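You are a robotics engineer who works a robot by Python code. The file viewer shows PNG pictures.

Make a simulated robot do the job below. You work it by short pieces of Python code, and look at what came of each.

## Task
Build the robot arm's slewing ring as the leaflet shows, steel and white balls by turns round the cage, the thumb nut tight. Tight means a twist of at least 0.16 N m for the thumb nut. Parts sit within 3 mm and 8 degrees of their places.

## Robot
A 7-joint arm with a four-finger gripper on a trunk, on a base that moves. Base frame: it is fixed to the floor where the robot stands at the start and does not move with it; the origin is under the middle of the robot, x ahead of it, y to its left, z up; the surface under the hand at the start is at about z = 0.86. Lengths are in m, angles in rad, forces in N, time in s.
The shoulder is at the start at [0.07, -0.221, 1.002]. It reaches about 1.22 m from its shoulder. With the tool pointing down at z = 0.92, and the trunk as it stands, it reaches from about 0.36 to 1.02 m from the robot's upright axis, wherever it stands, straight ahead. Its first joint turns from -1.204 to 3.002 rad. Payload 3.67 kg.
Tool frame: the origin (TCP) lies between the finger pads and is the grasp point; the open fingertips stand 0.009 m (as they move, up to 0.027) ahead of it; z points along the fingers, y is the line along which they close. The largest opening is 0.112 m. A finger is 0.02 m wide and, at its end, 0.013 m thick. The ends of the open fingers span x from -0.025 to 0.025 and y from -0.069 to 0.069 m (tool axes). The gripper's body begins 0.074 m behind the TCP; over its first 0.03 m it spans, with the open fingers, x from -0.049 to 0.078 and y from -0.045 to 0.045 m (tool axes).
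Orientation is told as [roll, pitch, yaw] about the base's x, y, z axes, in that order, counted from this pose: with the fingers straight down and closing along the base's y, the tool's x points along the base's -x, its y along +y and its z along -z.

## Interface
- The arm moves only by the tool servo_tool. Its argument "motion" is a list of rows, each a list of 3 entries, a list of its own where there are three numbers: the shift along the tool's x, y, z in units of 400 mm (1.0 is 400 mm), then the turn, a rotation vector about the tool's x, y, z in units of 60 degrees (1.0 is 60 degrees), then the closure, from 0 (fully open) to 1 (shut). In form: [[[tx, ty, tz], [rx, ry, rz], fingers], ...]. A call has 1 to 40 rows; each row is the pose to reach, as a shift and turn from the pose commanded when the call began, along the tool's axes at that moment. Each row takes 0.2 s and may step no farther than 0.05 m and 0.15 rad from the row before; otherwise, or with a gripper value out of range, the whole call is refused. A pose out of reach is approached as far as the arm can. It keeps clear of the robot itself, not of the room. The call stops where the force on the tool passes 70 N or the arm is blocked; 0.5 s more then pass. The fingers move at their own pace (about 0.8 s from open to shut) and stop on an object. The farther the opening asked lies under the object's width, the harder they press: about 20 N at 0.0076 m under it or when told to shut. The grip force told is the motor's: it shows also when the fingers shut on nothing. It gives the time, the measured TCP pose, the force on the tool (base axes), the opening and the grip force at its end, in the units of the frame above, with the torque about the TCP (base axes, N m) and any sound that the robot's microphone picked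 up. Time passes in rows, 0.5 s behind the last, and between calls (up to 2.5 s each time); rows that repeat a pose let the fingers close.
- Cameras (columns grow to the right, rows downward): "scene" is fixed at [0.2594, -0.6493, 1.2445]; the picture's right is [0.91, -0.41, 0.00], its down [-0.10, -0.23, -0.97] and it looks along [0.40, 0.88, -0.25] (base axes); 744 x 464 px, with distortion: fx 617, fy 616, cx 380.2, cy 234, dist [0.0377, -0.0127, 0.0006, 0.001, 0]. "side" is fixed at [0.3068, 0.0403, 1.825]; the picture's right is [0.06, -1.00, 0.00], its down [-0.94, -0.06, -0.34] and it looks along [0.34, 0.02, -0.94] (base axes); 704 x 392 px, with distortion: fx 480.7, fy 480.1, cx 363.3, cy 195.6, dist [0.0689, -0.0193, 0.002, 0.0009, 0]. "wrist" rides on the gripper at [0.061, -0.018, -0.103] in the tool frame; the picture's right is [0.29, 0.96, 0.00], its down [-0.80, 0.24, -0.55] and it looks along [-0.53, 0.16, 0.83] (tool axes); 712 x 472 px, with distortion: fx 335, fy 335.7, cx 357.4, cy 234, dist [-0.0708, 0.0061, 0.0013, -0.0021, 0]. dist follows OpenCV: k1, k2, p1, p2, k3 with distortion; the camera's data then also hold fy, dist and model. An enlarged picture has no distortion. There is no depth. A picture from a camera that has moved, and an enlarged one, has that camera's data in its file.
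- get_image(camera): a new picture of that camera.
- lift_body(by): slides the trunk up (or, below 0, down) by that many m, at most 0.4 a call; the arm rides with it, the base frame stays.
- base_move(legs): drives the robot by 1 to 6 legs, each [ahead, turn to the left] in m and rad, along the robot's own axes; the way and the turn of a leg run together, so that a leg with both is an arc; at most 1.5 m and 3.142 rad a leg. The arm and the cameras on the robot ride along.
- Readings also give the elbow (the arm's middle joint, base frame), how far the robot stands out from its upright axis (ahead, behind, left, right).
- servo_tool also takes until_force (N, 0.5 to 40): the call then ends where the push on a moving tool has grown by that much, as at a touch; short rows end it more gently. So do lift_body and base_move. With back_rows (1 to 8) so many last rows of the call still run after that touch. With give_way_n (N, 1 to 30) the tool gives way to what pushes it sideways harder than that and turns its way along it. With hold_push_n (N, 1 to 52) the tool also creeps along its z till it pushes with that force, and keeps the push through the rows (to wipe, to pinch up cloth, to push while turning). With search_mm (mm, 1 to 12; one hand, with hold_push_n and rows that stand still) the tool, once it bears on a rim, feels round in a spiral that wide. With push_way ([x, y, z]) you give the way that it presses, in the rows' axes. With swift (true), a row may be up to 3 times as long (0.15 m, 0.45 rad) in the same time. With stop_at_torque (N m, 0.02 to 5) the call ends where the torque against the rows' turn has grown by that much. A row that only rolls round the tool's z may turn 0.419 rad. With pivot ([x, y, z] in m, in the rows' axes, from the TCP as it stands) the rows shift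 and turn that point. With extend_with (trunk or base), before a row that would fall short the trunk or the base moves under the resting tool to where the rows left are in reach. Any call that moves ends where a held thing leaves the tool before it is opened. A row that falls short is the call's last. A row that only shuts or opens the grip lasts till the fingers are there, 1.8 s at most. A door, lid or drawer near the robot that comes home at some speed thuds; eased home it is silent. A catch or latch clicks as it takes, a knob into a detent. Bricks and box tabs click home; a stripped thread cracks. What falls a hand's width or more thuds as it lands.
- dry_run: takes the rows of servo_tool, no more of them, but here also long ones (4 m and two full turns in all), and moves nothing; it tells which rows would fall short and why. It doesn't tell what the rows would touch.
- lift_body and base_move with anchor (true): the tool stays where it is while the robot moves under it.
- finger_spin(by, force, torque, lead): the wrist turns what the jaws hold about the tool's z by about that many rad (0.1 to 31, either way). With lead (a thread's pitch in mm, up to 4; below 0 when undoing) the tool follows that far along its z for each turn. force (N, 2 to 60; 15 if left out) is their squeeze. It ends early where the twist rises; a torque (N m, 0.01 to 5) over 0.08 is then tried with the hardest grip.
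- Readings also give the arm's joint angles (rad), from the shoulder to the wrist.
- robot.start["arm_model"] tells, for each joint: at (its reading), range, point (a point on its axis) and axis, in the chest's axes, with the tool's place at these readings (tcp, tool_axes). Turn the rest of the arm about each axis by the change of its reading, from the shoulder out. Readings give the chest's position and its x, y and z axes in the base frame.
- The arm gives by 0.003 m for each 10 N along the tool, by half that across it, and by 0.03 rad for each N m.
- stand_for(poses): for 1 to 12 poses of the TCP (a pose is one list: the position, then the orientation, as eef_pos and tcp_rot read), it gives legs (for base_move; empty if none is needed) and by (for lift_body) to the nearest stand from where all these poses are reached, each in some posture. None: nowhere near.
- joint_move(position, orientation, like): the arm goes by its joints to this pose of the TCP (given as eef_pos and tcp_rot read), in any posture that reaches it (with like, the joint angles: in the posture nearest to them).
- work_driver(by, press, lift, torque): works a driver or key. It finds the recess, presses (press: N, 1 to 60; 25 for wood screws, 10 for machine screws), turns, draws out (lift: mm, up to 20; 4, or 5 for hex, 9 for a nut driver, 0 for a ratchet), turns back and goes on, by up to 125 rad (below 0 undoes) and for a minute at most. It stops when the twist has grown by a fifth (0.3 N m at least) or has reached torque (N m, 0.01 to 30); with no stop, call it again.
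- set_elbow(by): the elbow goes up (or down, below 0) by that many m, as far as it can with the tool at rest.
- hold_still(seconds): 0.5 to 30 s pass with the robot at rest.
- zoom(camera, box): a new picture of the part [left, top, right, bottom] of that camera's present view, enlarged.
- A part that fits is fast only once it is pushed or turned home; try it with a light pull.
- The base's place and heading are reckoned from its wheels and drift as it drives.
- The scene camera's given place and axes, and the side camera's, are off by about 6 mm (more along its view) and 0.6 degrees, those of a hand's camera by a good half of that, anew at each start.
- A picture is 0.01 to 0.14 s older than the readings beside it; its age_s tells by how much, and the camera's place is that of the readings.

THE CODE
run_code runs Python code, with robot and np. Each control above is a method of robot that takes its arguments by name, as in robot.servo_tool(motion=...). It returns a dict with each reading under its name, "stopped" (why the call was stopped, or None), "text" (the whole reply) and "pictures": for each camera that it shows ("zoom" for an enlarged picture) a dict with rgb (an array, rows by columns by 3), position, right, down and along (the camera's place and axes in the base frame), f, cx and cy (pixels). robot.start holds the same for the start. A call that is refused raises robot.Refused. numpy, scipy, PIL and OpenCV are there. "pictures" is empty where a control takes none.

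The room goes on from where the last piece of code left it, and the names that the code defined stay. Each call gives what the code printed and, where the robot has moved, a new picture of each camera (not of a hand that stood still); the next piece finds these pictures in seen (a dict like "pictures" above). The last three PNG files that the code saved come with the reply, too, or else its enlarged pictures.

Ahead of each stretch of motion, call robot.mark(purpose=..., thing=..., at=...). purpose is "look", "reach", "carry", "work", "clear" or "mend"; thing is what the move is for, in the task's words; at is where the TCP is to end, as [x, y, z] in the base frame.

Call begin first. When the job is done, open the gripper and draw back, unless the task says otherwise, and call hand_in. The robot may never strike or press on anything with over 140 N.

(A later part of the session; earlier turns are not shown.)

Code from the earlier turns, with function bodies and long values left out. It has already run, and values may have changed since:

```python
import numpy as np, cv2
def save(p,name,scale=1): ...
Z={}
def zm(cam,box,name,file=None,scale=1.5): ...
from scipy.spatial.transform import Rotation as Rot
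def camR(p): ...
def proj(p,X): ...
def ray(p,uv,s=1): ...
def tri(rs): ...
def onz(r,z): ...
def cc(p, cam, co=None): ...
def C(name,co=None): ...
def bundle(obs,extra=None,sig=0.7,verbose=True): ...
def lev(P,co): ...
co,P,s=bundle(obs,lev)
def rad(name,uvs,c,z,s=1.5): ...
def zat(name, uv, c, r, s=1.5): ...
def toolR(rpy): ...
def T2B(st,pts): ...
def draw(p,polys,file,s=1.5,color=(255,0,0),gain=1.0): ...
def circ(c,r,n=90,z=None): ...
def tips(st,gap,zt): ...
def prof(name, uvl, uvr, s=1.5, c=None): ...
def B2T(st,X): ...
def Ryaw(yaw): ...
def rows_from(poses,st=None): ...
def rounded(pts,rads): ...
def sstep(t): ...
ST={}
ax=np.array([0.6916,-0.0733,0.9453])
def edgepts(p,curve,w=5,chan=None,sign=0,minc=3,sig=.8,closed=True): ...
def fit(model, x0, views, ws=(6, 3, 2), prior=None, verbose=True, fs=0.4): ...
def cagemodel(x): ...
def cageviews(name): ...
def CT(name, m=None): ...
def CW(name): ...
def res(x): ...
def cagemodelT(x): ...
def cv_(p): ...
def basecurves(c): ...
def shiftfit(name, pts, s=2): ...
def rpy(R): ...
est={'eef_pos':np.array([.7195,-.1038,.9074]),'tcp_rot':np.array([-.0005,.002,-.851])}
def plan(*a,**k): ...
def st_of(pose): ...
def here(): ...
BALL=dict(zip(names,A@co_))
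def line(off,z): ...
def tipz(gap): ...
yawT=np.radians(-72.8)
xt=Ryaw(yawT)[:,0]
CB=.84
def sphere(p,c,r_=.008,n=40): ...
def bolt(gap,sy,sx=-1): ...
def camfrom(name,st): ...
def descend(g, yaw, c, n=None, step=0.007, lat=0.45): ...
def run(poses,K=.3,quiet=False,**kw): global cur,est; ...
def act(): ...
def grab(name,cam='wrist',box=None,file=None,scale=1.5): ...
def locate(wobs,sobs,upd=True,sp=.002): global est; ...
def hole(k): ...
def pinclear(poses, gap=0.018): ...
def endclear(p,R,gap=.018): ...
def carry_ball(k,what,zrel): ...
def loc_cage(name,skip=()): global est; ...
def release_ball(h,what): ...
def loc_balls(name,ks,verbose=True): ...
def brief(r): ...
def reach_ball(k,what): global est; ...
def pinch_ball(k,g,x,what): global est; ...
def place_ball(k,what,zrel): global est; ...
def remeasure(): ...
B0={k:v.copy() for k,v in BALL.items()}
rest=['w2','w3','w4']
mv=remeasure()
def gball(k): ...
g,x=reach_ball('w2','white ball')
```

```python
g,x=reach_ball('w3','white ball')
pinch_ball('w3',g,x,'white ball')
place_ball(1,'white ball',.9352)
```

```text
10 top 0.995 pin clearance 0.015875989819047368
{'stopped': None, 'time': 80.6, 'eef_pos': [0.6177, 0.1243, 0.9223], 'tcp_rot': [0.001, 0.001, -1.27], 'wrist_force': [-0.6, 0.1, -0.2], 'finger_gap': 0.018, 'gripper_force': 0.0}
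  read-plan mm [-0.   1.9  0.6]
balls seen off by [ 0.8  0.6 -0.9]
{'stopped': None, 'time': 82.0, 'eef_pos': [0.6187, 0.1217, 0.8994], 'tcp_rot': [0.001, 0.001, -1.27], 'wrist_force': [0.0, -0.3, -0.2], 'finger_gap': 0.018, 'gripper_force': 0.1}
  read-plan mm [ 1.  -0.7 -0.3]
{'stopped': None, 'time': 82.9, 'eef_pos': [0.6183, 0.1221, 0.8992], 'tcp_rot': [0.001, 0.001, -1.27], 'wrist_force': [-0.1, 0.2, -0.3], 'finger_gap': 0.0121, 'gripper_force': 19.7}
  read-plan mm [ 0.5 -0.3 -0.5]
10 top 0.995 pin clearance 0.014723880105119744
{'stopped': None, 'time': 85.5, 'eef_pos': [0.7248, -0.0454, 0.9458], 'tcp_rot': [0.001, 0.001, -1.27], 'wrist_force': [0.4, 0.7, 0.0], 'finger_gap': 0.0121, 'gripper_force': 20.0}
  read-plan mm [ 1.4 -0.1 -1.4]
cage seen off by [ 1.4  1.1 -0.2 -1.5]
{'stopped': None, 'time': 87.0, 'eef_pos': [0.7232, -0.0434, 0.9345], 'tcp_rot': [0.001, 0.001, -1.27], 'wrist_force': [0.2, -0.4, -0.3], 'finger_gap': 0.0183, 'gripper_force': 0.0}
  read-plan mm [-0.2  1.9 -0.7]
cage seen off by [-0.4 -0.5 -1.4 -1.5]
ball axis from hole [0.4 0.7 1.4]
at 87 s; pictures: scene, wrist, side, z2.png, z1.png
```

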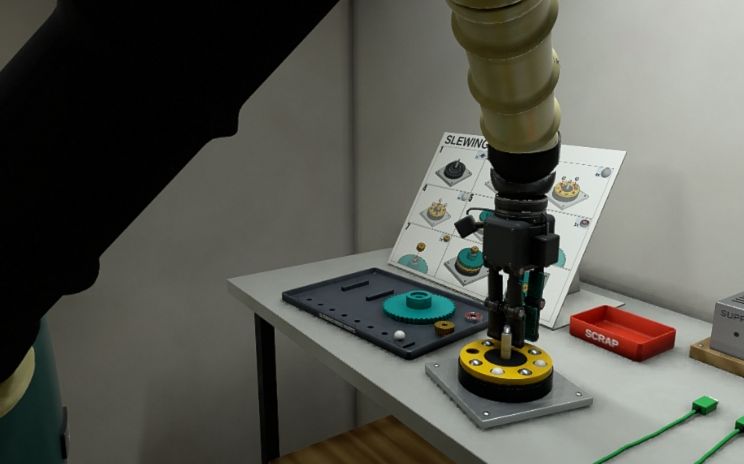

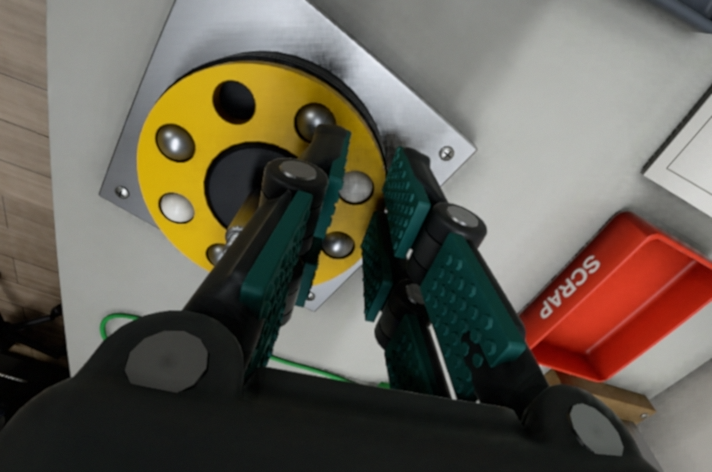

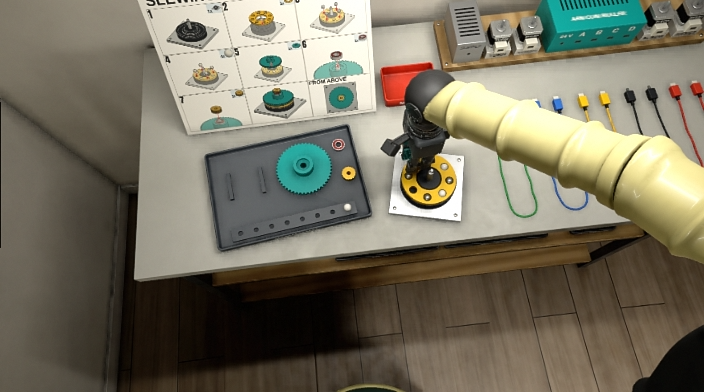

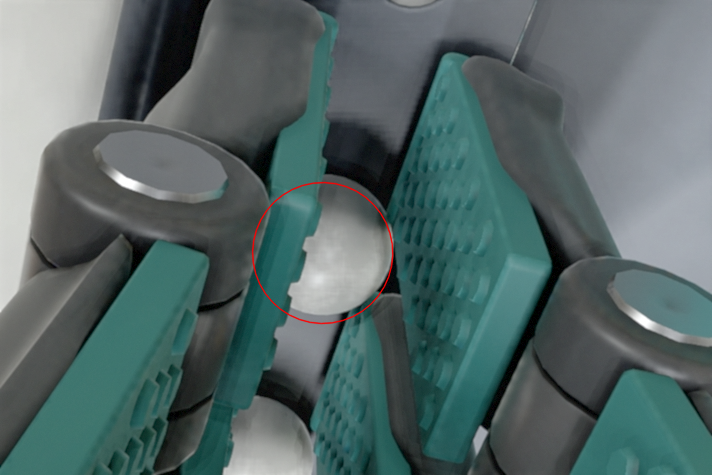

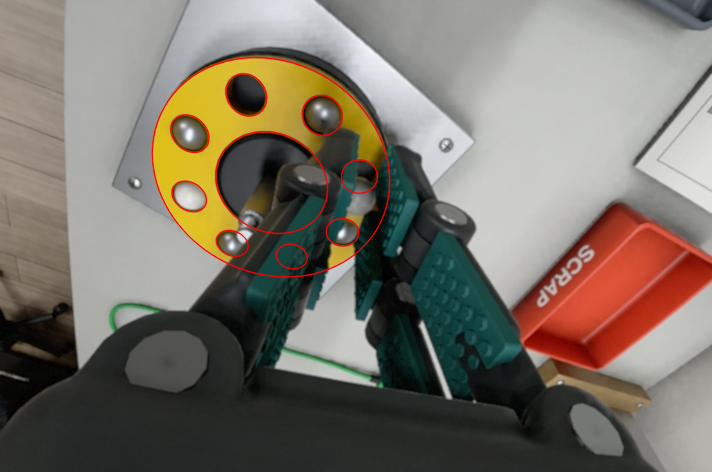

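```python
def gball(k): 
    g=BALL[k]+.0001*xt; g[2]=.8775-.0048+tipz(.012); return g
g,x=reach_ball('w4','white ball')
pinch_ball('w4',g,x,'white ball')
place_ball(3,'white ball',.9352)
```

```text
8 top 0.995 pin clearance 0.014967154240965026
{'stopped': None, 'time': 89.0, 'eef_pos': [0.6285, 0.0941, 0.9212], 'tcp_rot': [0.001, 0.001, -1.27], 'wrist_force': [0.0, -0.2, 0.1], 'finger_gap': 0.0183, 'gripper_force': 0.0}
  read-plan mm [ 1.4  2.4 -0. ]
balls seen off by [0.5 0.3 0. ]
{'stopped': None, 'time': 90.3, 'eef_pos': [0.6278, 0.092, 0.8993], 'tcp_rot': [0.001, 0.001, -1.27], 'wrist_force': [-0.2, -0.5, 0.1], 'finger_gap': 0.0183, 'gripper_force': 0.2}
  read-plan mm [0.7 0.3 0.1]
{'stopped': None, 'time': 91.0, 'eef_pos': [0.628, 0.0919, 0.8991], 'tcp_rot': [0.001, 0.001, -1.27], 'wrist_force': [0.4, 0.1, 0.0], 'finger_gap': 0.0121, 'gripper_force': 19.8}
  read-plan mm [ 0.9  0.2 -0.1]
7 top 0.965 pin clearance 0.012137585494158127
{'stopped': None, 'time': 92.9, 'eef_pos': [0.6645, -0.0431, 0.9463], 'tcp_rot': [0.001, 0.001, -1.27], 'wrist_force': [-0.4, -0.8, -0.1], 'finger_gap': 0.0121, 'gripper_force': 19.7}
  read-plan mm [ 0.4 -1.7 -0.9]
cage seen off by [-0.9  0.9 -0.1 -4.1]
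{'stopped': None, 'time': 94.3, 'eef_pos': [0.6647, -0.0396, 0.9346], 'tcp_rot': [-0.001, 0.001, -1.271], 'wrist_force': [-0.4, -0.3, 0.5], 'finger_gap': 0.0178, 'gripper_force': 0.0}
  read-plan mm [ 0.6  1.8 -0.6]
cage seen off by [ 1.1 -1.2 -0.3  1.6]
ball axis from hole [-1.   1.3  0.3]
at 94 s; pictures: scene, wrist, side, z2.png, z1.png
```

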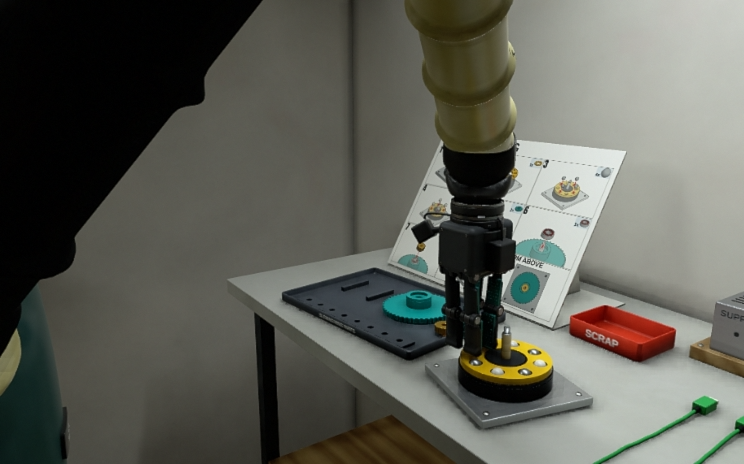

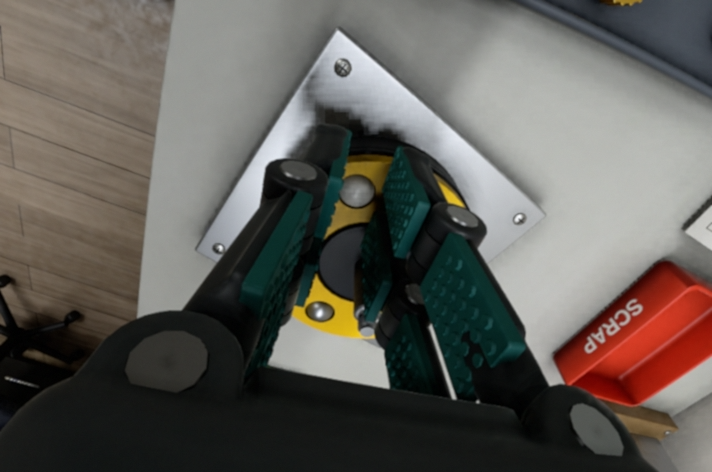

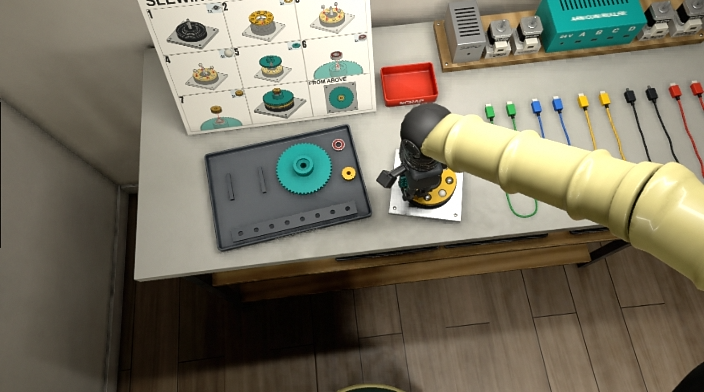

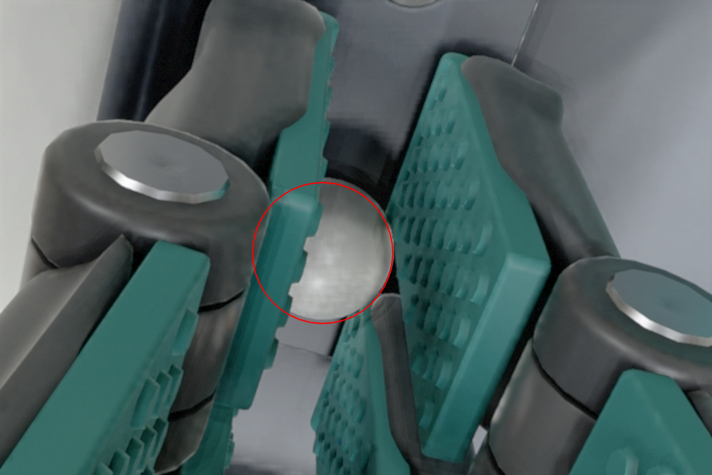

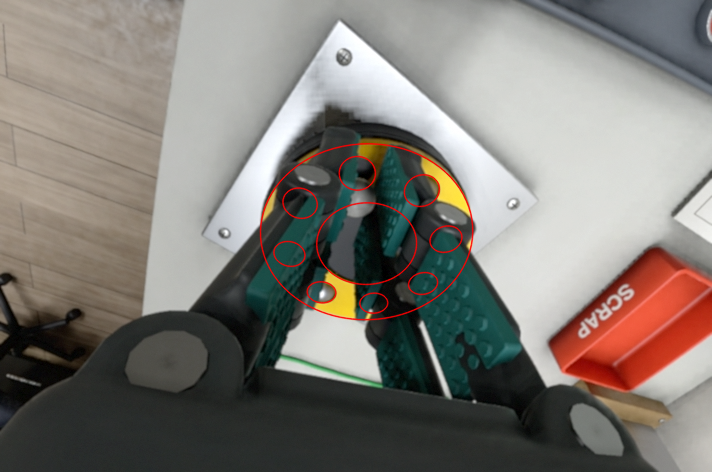

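```python
grab('si_g','side',[268,130,372,200]); grab('sc_g','scene',[375,280,465,335])
TEAL=[-1,.55,.45]
def gearmodel(x):
    c=x[:3]; R=Rot.from_rotvec([x[3],x[4],0]).as_matrix() if len(x)>3 else np.eye(3)
    return [c+k@R.T for k in (circ([0,0,0],.021),circ([0,0,0],.0143,60),circ([0,0,-.004],.0062,40),circ([0,0,-.0175],.060,120))]
def gv(p): return (p,[(0,None,0,1,None),(1,None,0,1,None),(2,None,1,2,None)])
xg=fit(gearmodel,P['gear']+[-.0003,.001,0],[gv(C('si_g')),gv(C('sc_g'))],ws=(8,4,2))
draw(C('si_g'),gearmodel(xg),'z1.png',2,gain=1.3); draw(C('sc_g'),gearmodel(xg),'z2.png',2,gain=1.5)
```

```text
fit n 331 med 0.32 x [0.712  0.191  0.8948]
at 94 s; pictures: z1.png, z2.png
```

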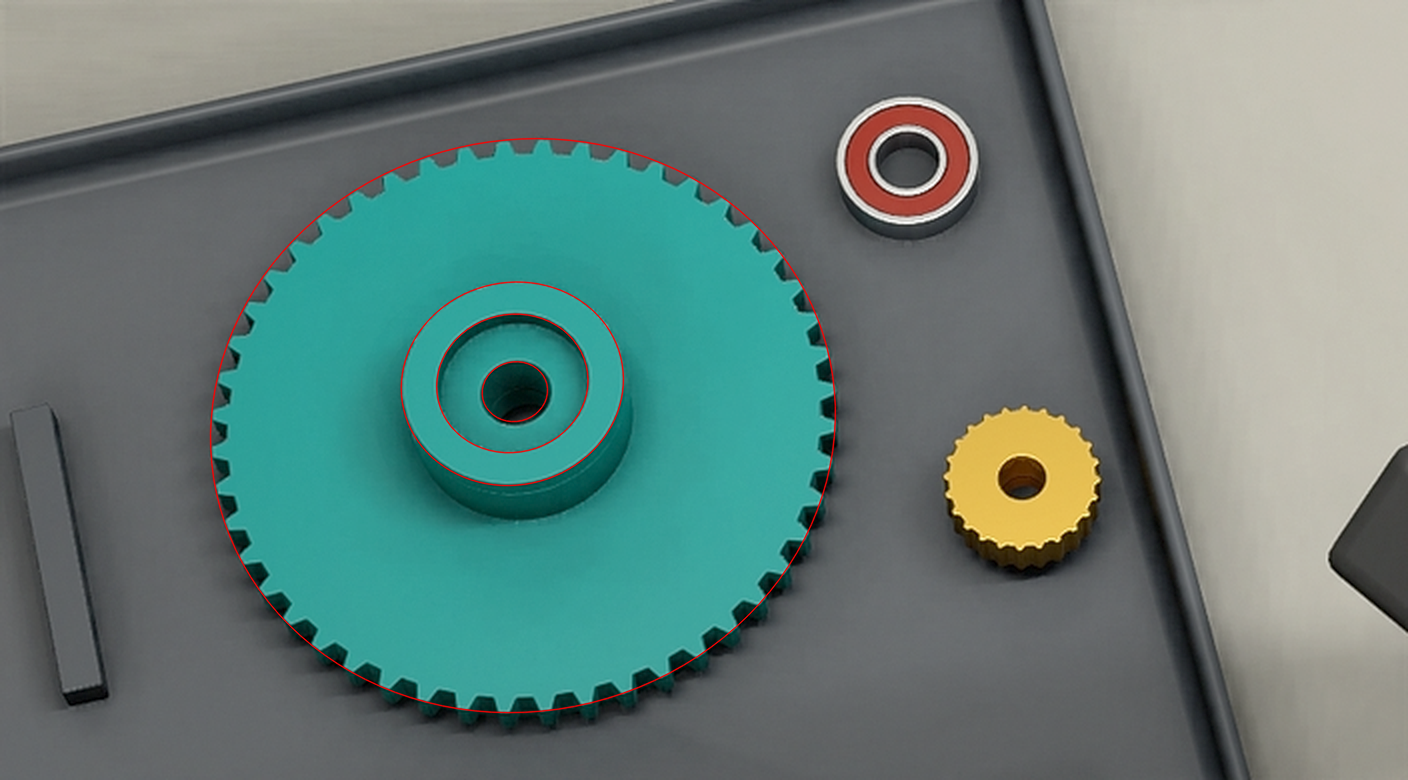

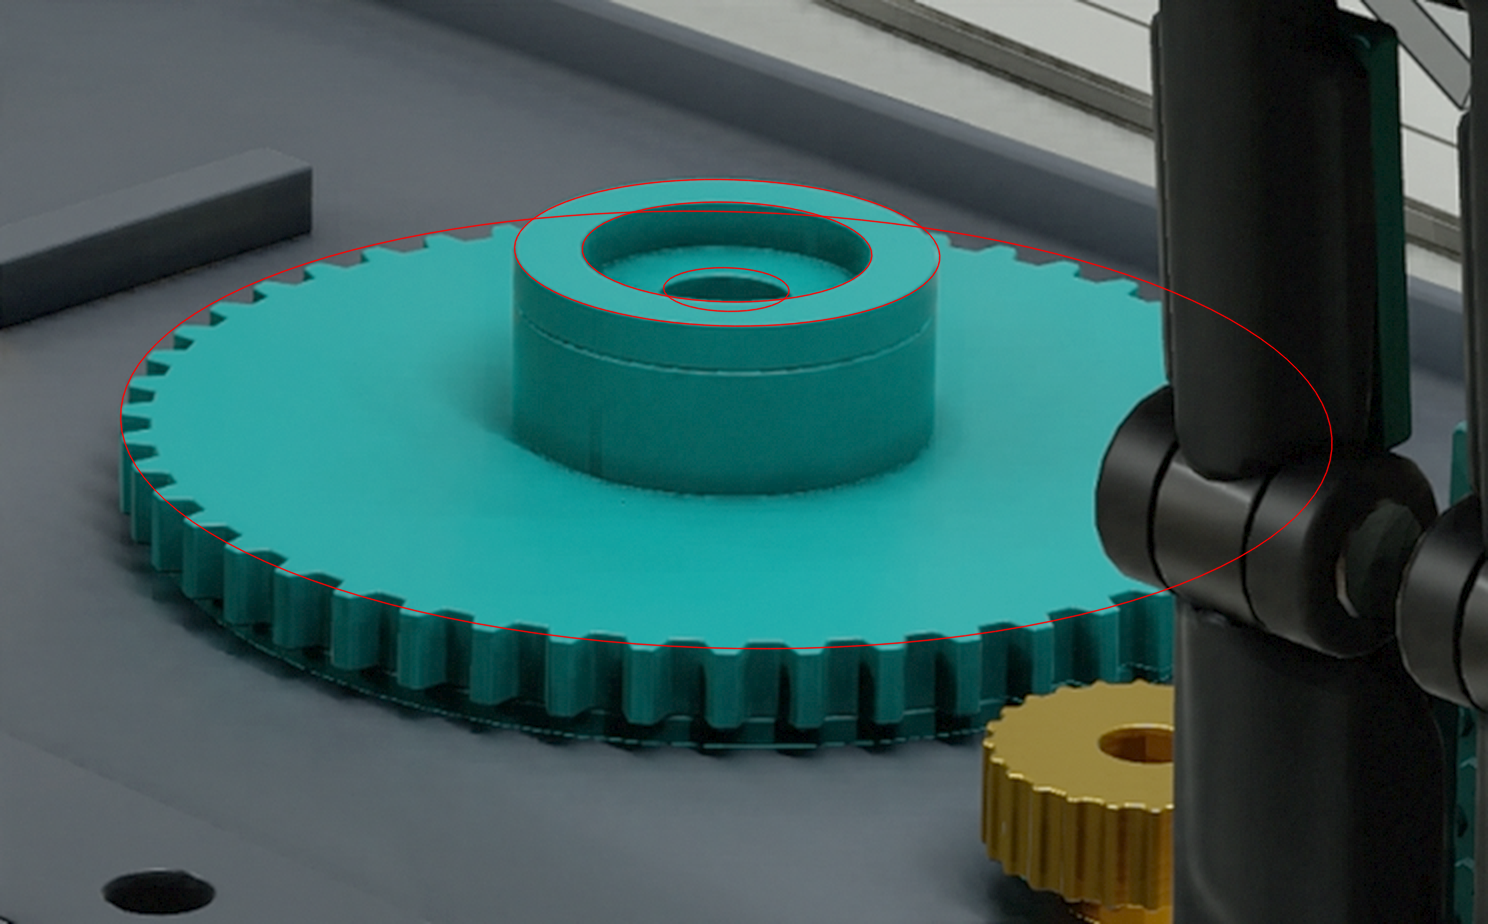

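```python
gG=np.r_[xg[:2],.8805+tipz(.041)]; p,R=here()
ps=plan([[p[0],p[1],.967],[gG[0],gG[1],.967],gG],yawT,CB,.5,rad_=.035,cspan=(.3,.6),vmax=.038); print(len(ps),pinclear(ps)); print(np.array([np.r_[q[0],q[2]] for q in ps]))
robot.mark(purpose='reach',thing='gear',at=list(map(float,gG)))
r=run(ps); assert not r['stopped']
grab('wr_g0'); q=CW('wr_g0'); x=fit(gearmodel,xg,[gv(q)],ws=(8,4,2)); print((x-xg)*1000); draw(q,gearmodel(x),'z1.png',1.5)
grab('si_all','side',[385,135,475,230],'z2.png',1.5)
```

```text
11 0.01329194902724284
[[ 0.664  -0.0374  0.9512  0.84  ]
 [ 0.668  -0.0185  0.9657  0.84  ]
 [ 0.6745  0.0124  0.967   0.84  ]
 [ 0.6819  0.0476  0.967   0.7679]
 [ 0.6897  0.0847  0.967   0.6648]
 [ 0.6974  0.1215  0.967   0.5618]
 [ 0.7046  0.1559  0.967   0.5   ]
 [ 0.7104  0.1835  0.957   0.5   ]
 [ 0.712   0.1909  0.9338  0.5   ]
 [ 0.712   0.191   0.9164  0.5   ]
 [ 0.712   0.191   0.9074  0.5   ]]
{'stopped': None, 'time': 97.0, 'eef_pos': [0.7137, 0.1919, 0.9065], 'tcp_rot': [0.003, -0.003, -1.271], 'wrist_force': [0.2, 0.2, 0.3], 'finger_gap': 0.056, 'gripper_force': 0.0}
  read-plan mm [ 1.7  0.9 -0.9]
fit n 166 med 0.44 x [0.7125 0.1895 0.8937]
[ 0.4827 -1.4497 -1.0551]
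at 97 s; pictures: scene, wrist, side, z1.png, z2.png
```

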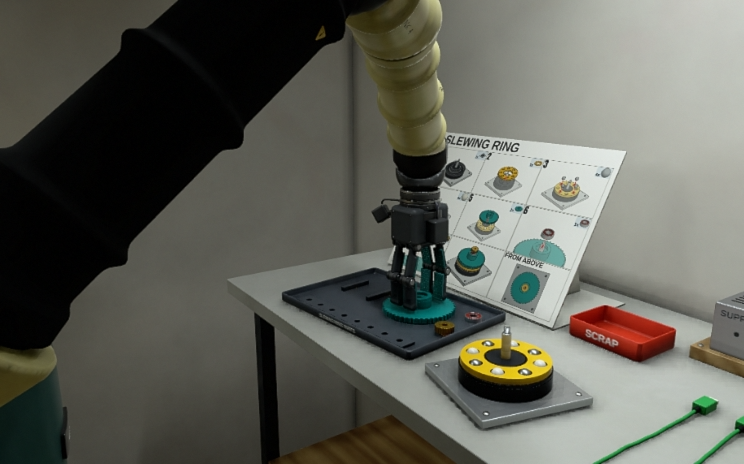

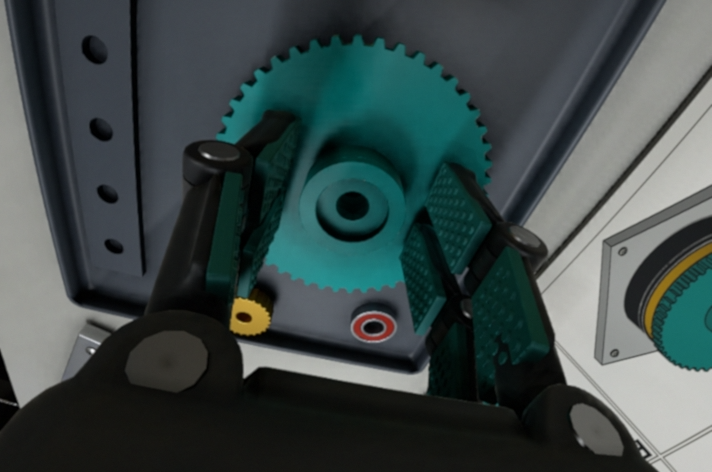

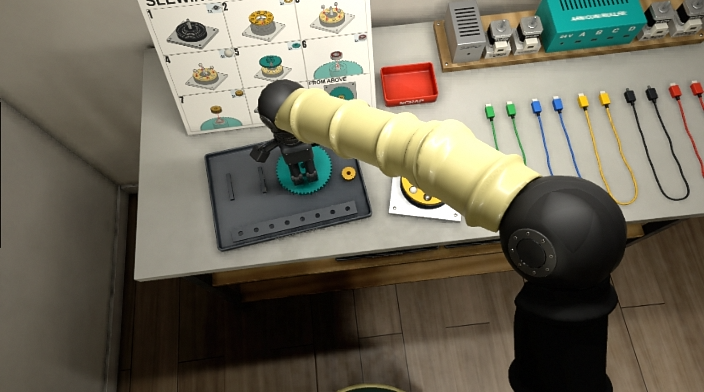

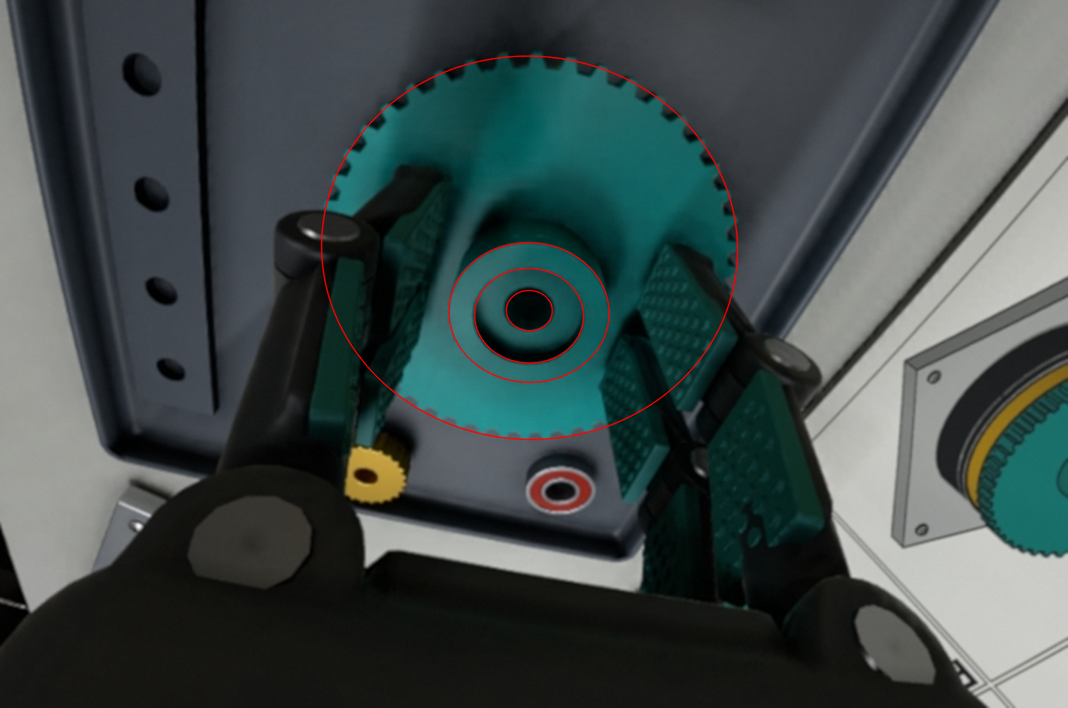

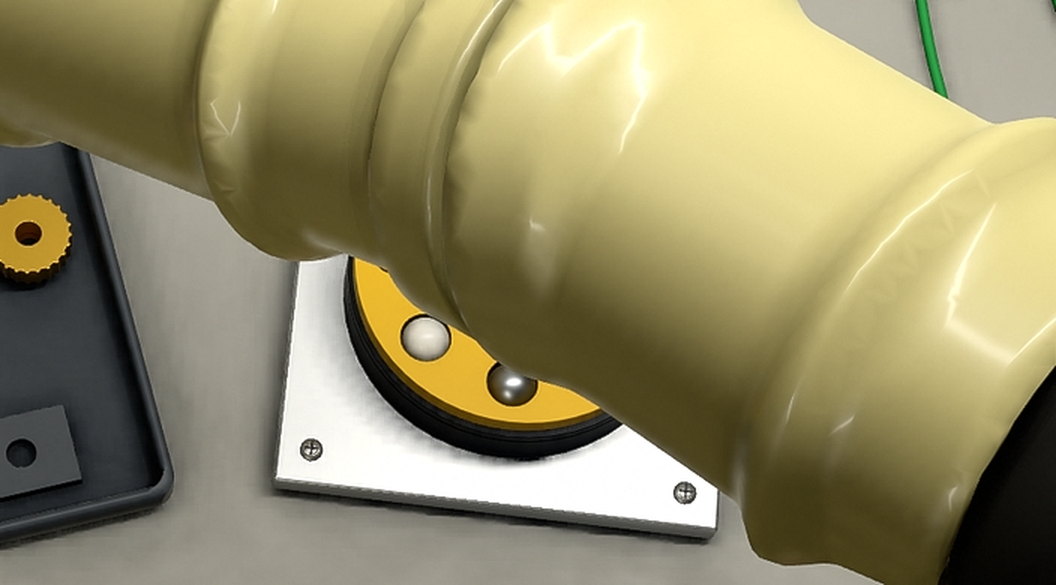

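```python
grab('sc_balls8','scene',[450,318,562,405],'z2.png',1.8)
est['eef_pos']=est['eef_pos']-(x-xg)*.8
R=Ryaw(yawT)
robot.mark(purpose='reach',thing='gear',at=list(map(float,gG)))
r=run([(gG,R,.55),(gG,R,.62),(gG,R,1),(gG,R,1)])
def gearmodel(x):
    c=x[:3]; R=Rot.from_rotvec([x[3],x[4],0]).as_matrix() if len(x)>3 else np.eye(3)
    return [c+k@R.T for k in (circ([0,0,0],.021),circ([0,0,0],.0143,60),circ([0,0,-.005],.0064,40),circ([0,0,-.0178],.060,120))]
grab('wr_g1','wrist',[260,120,450,280]); q=CW('wr_g1'); x=fit(gearmodel,xg,[gv(q)],ws=(12,6,3)); print(B2T(ST['wr_g1'],x)*1000); draw(q,gearmodel(x),'z1.png',1.5,gain=1.5)
```

```text
{'stopped': None, 'time': 98.1, 'eef_pos': [0.7125, 0.1901, 0.9061], 'tcp_rot': [0.0, 0.001, -1.27], 'wrist_force': [0.1, 0.3, 1.3], 'finger_gap': 0.0394, 'gripper_force': 19.5}
  read-plan mm [ 0.5 -0.9 -1.3]
fit n 164 med 1.26 x [0.712  0.1912 0.8949]
[[ 0.238   0.1001 12.497 ]]
at 98 s; pictures: scene, wrist, side, z2.png, z1.png
```

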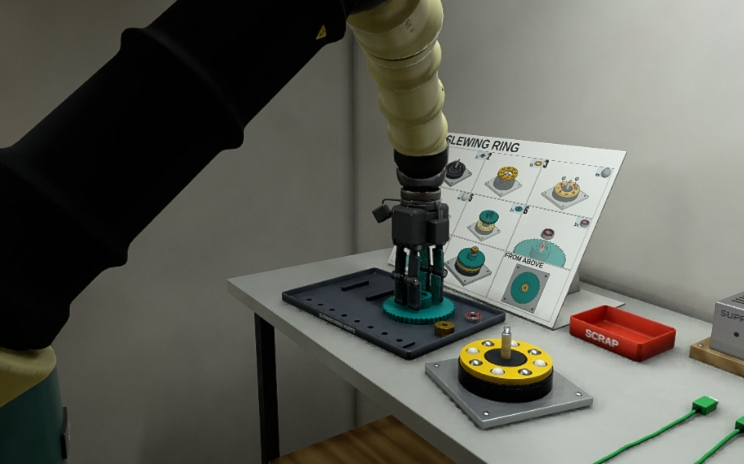

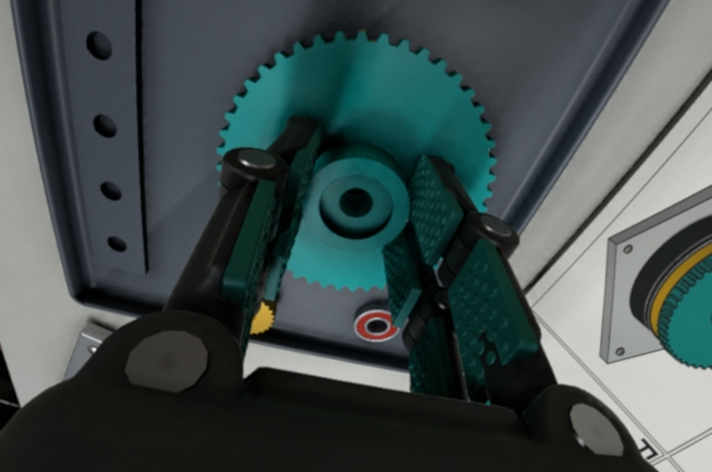

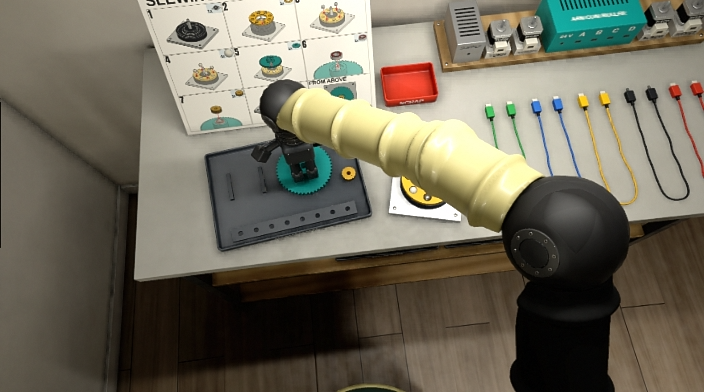

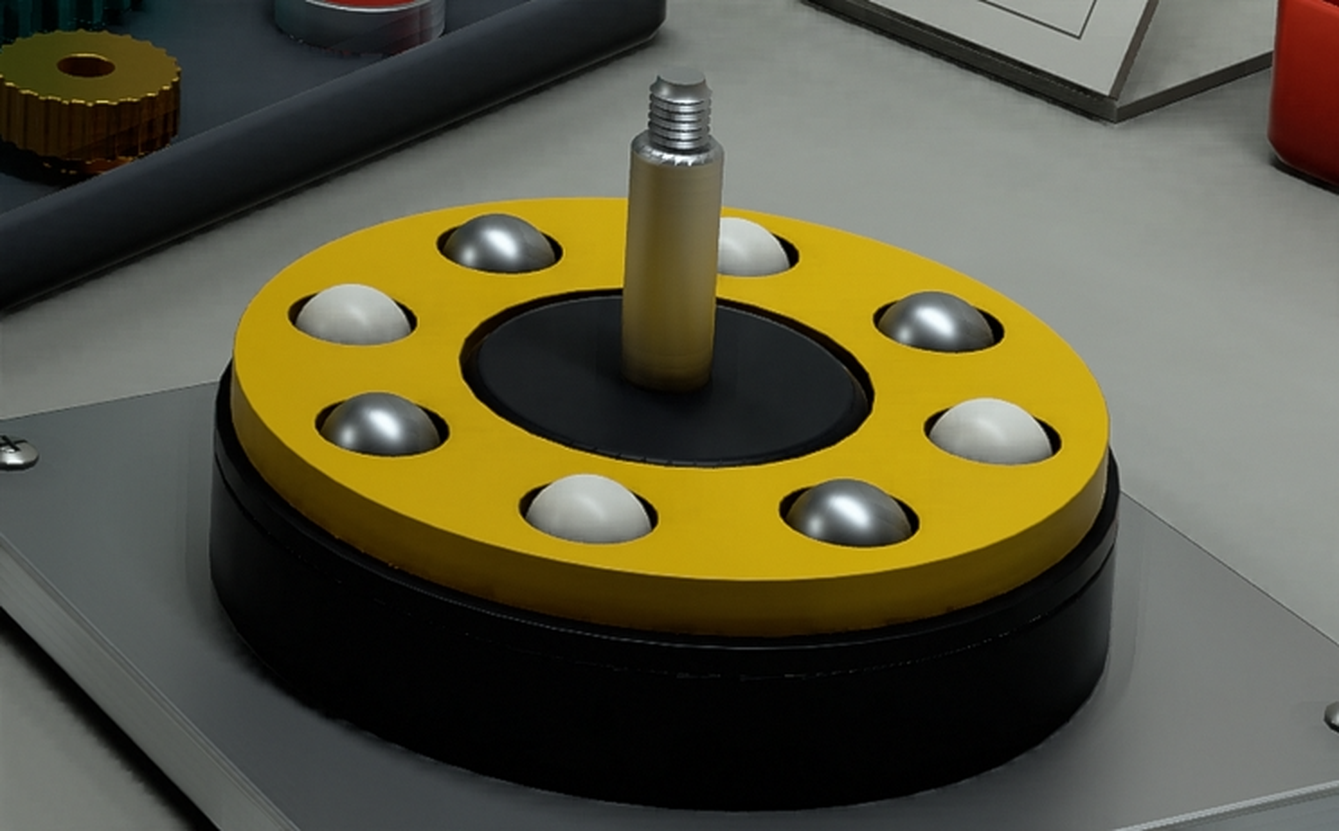

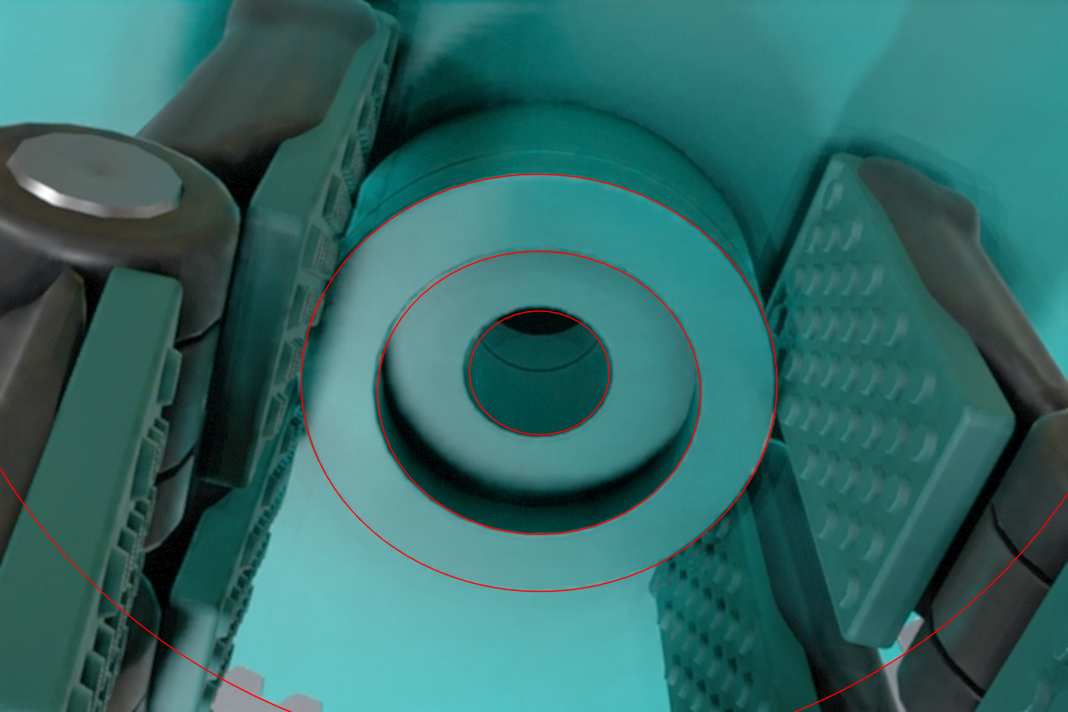

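```python
gearT=B2T(ST['wr_g1'],x)[0]; est['eef_pos']=est['eef_pos']-(x-xg)*[.5,.5,1]
p,R=here(); hG=np.r_[ax[:2]-(Ryaw(yawT)@gearT)[:2],.9453+.0413+.006]
ps=plan([[p[0],p[1]-.0,1.012],[hG[0],hG[1],1.012],hG],yawT,1,rad_=.06,vmax=.035); print(len(ps)); print(np.array([q[0] for q in ps]))
robot.mark(purpose='carry',thing='gear',at=[float(hG[0]),float(hG[1]),.946])
r=run(ps+ps[-1:]); assert not r['stopped']
grab('wr_g2'); grab('sc_g2','scene',[440,270,580,410]); grab('si_g2','side',[385,130,475,225])
x0=T2B(act(),gearT)[0]
xf=fit(gearmodel,x0,[gv(C('si_g2')),gv(C('sc_g2'))],ws=(10,5,2)); print('fixed: gear-ax',(xf-ax)*1000,'est',(x0-ax)*1000)
draw(C('sc_g2'),gearmodel(xf),'z2.png',1.5,gain=1.5); draw(C('si_g2'),gearmodel(xf),'z3.png',1.5,gain=1.5)
q=CW('wr_g2'); draw(q,[P[k][None] for k in('s1','s2','s3','s4')]+gearmodel(x0),'z1.png',2)
```

```text
15
[[ 0.712   0.1908  0.9202]
 [ 0.712   0.1908  0.9391]
 [ 0.7119  0.1903  0.9629]
 [ 0.7113  0.1821  0.989 ]
 [ 0.7095  0.1588  1.0077]
 [ 0.7071  0.1272  1.012 ]
 [ 0.7045  0.0945  1.012 ]
 [ 0.702   0.0621  1.012 ]
 [ 0.6996  0.031   1.012 ]
 [ 0.6974  0.0023  1.012 ]
 [ 0.6954 -0.0234  1.0118]
 [ 0.6938 -0.0451  1.0101]
 [ 0.6925 -0.0618  1.0059]
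 [ 0.6917 -0.0716  0.9989]
 [ 0.6916 -0.0736  0.9926]]
{'stopped': None, 'time': 101.8, 'eef_pos': [0.6914, -0.0758, 0.9911], 'tcp_rot': [0.002, 0.001, -1.27], 'wrist_force': [-0.5, 0.8, -0.1], 'finger_gap': 0.0394, 'gripper_force': 20.1}
  read-plan mm [-0.2 -2.2 -1.5]
fit n 146 med 0.28 x [ 0.6906 -0.075   0.98  ]
fixed: gear-ax [-1.0492 -1.6535 34.6929] est [-0.0674 -1.1022 34.0535]
at 102 s; pictures: scene, wrist, side, z2.png, z3.png, z1.png
```

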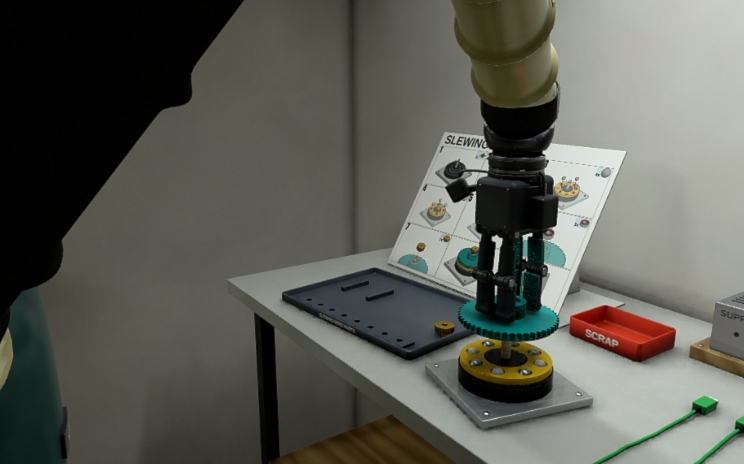

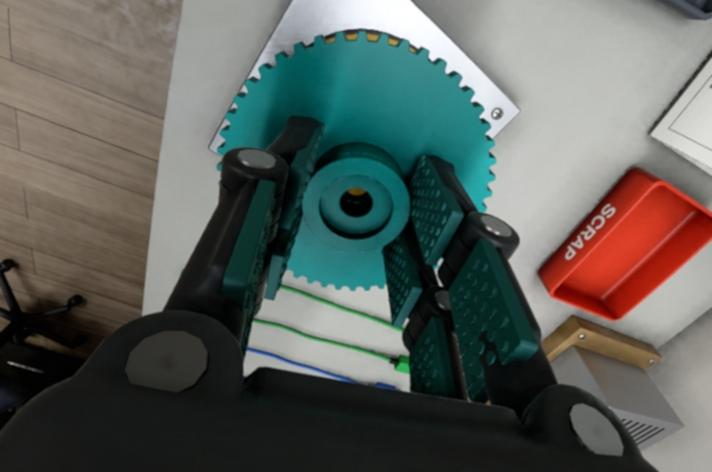

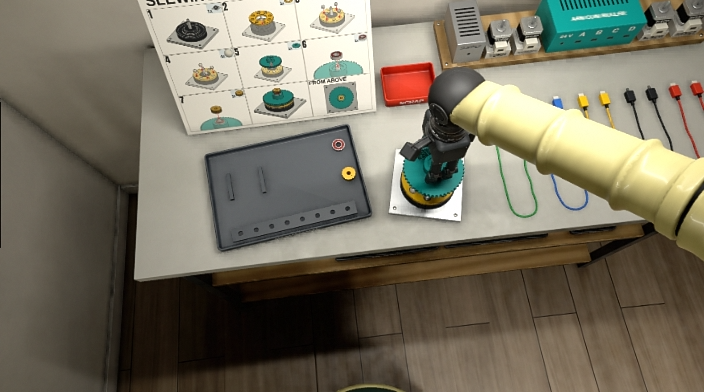

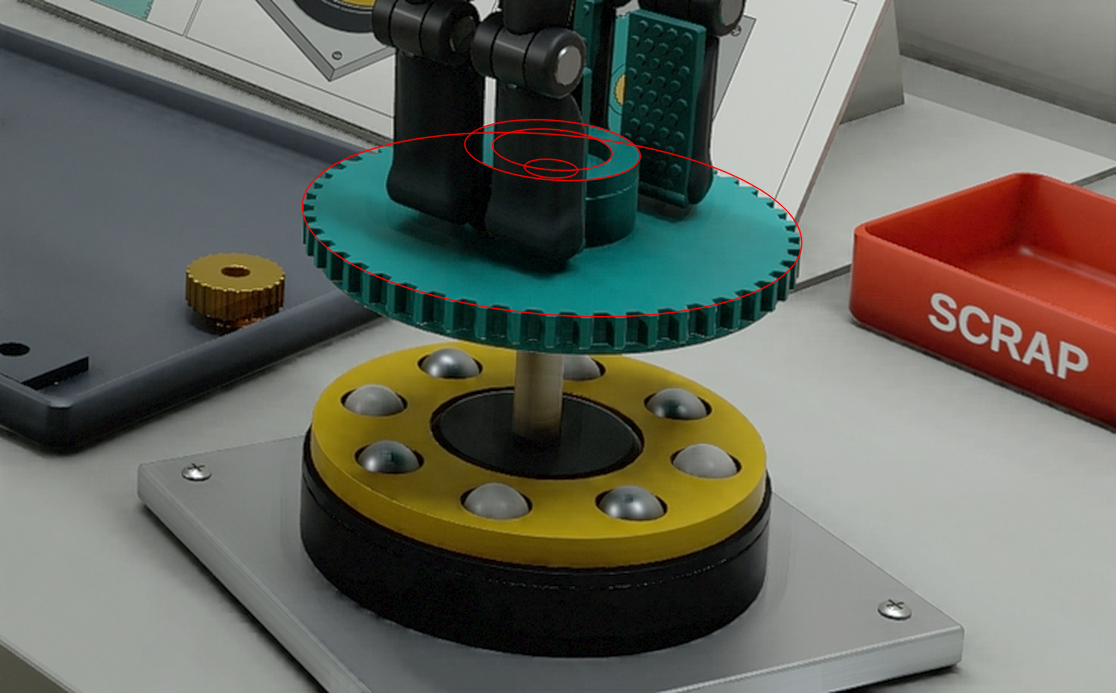

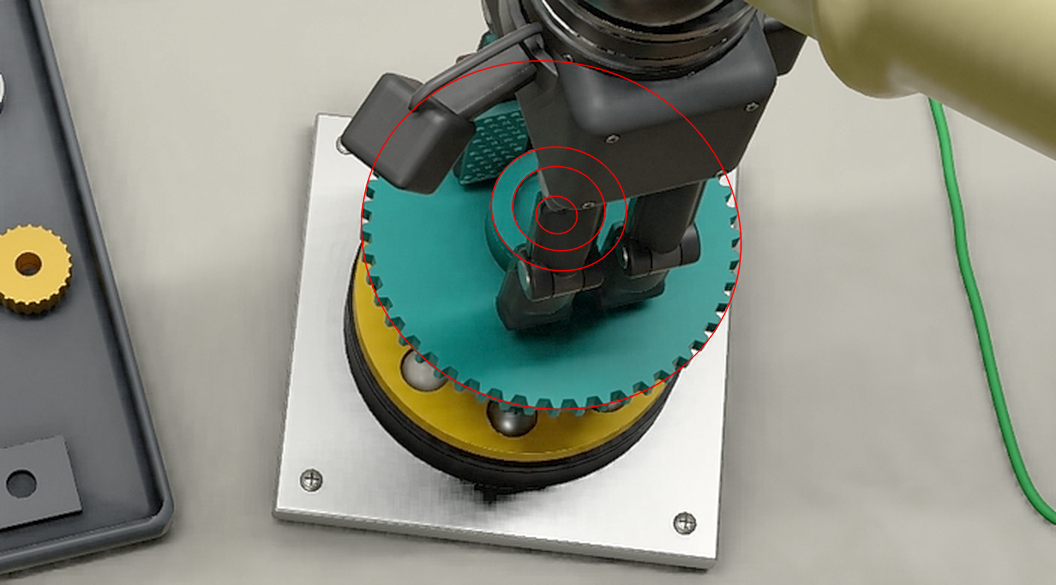

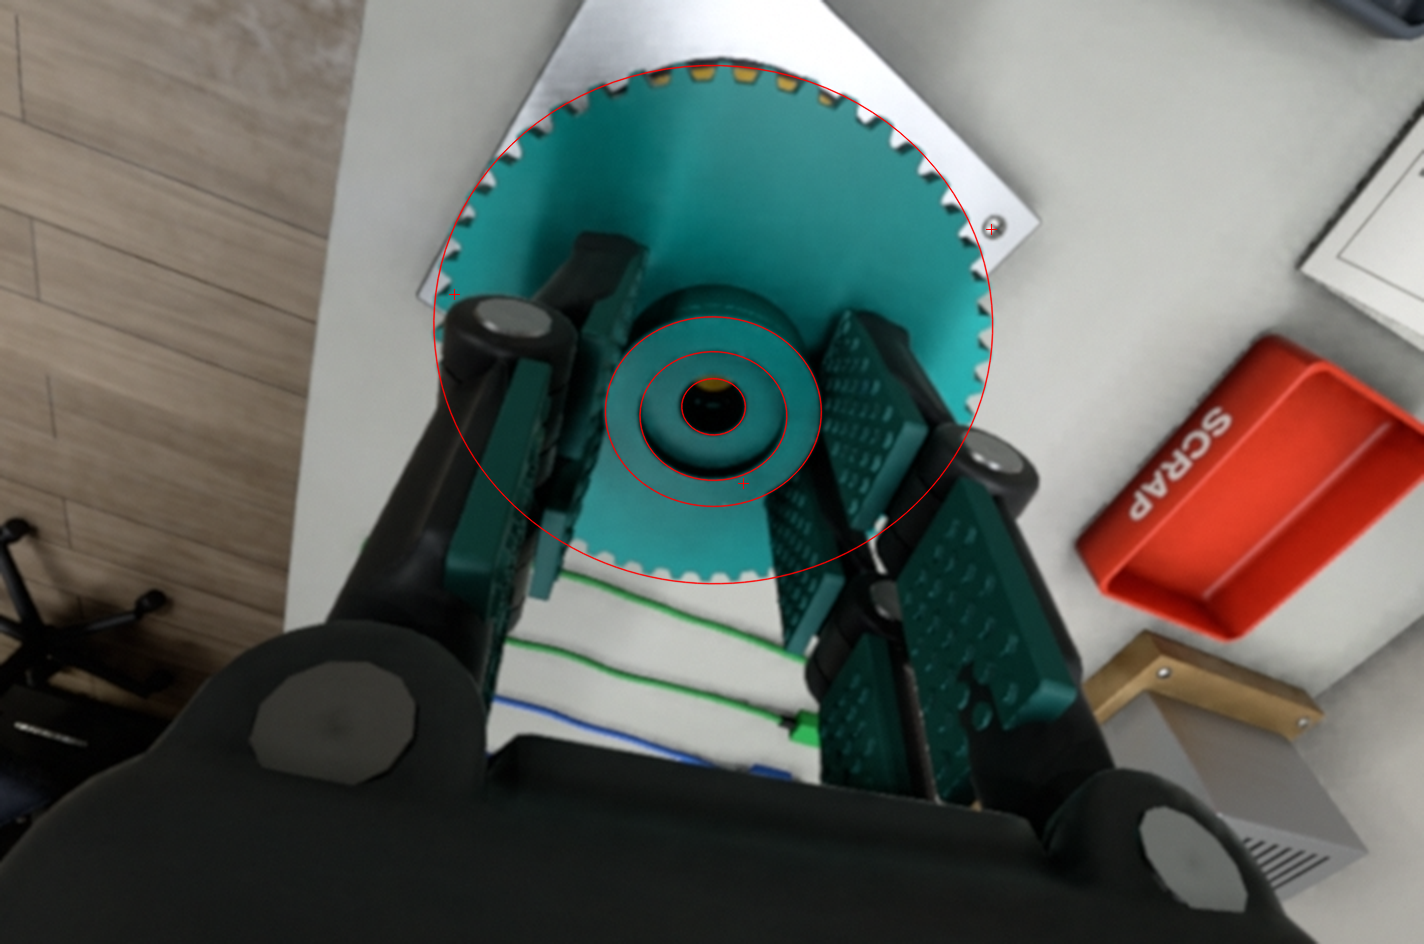

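```python
p,R=here(); R=Ryaw(yawT); d=np.array([.0008,.0015,0])
est['eef_pos']=p+(xf-x0); p=est['eef_pos']
zs=[.002,.006,.011,.016,.021,.026,.031,.036,.040,.043,.0455,.048,.05]
robot.mark(purpose='carry',thing='gear',at=list(map(float,p+d+[0,0,-.046])))
r=run([(p+d+[0,0,-z],R,1) for z in zs],until_force=6)
grab('wr_g3','wrist',[260,120,450,280],'z1.png'); grab('sc_g3','scene',[440,290,580,410]); grab('si_g3','side',[385,130,475,225])
x0=T2B(act(),gearT)[0]
xf=fit(gearmodel,x0,[gv(C('si_g3')),gv(C('sc_g3'))],ws=(10,5,2)); print('fixed: gear-ax',(xf-ax)*1000,'est',(x0-ax)*1000)
draw(C('sc_g3'),gearmodel(xf),'z2.png',1.5,gain=1.5); print(r['ft_torque'])
```

```text
{'stopped': "stopped in row 13: the force on the tool changed by as much as was asked; the commanded pose now lies on the row's line, as far along as the tool got", 'time': 105.1, 'eef_pos': [0.6926, -0.073, 0.9453], 'tcp_rot': [0.0, 0.003, -1.27], 'wrist_force': [0.2, 0.7, 1.1], 'finger_gap': 0.0394, 'gripper_force': 20.0}
  > stopped in row 13: the force on the tool changed by as much as was asked; the commanded pose now lies on the row's line, as far along as the tool got
  read-plan mm [1.3 0.7 2.8]
fit n 145 med 0.28 x [ 0.6919 -0.073   0.9337]
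fixed: gear-ax [  0.2925   0.3387 -11.6269] est [  1.014    0.5928 -12.4962]
[0.08, 0.12, 0.02]
at 105 s; pictures: scene, wrist, side, z1.png, z2.png
```

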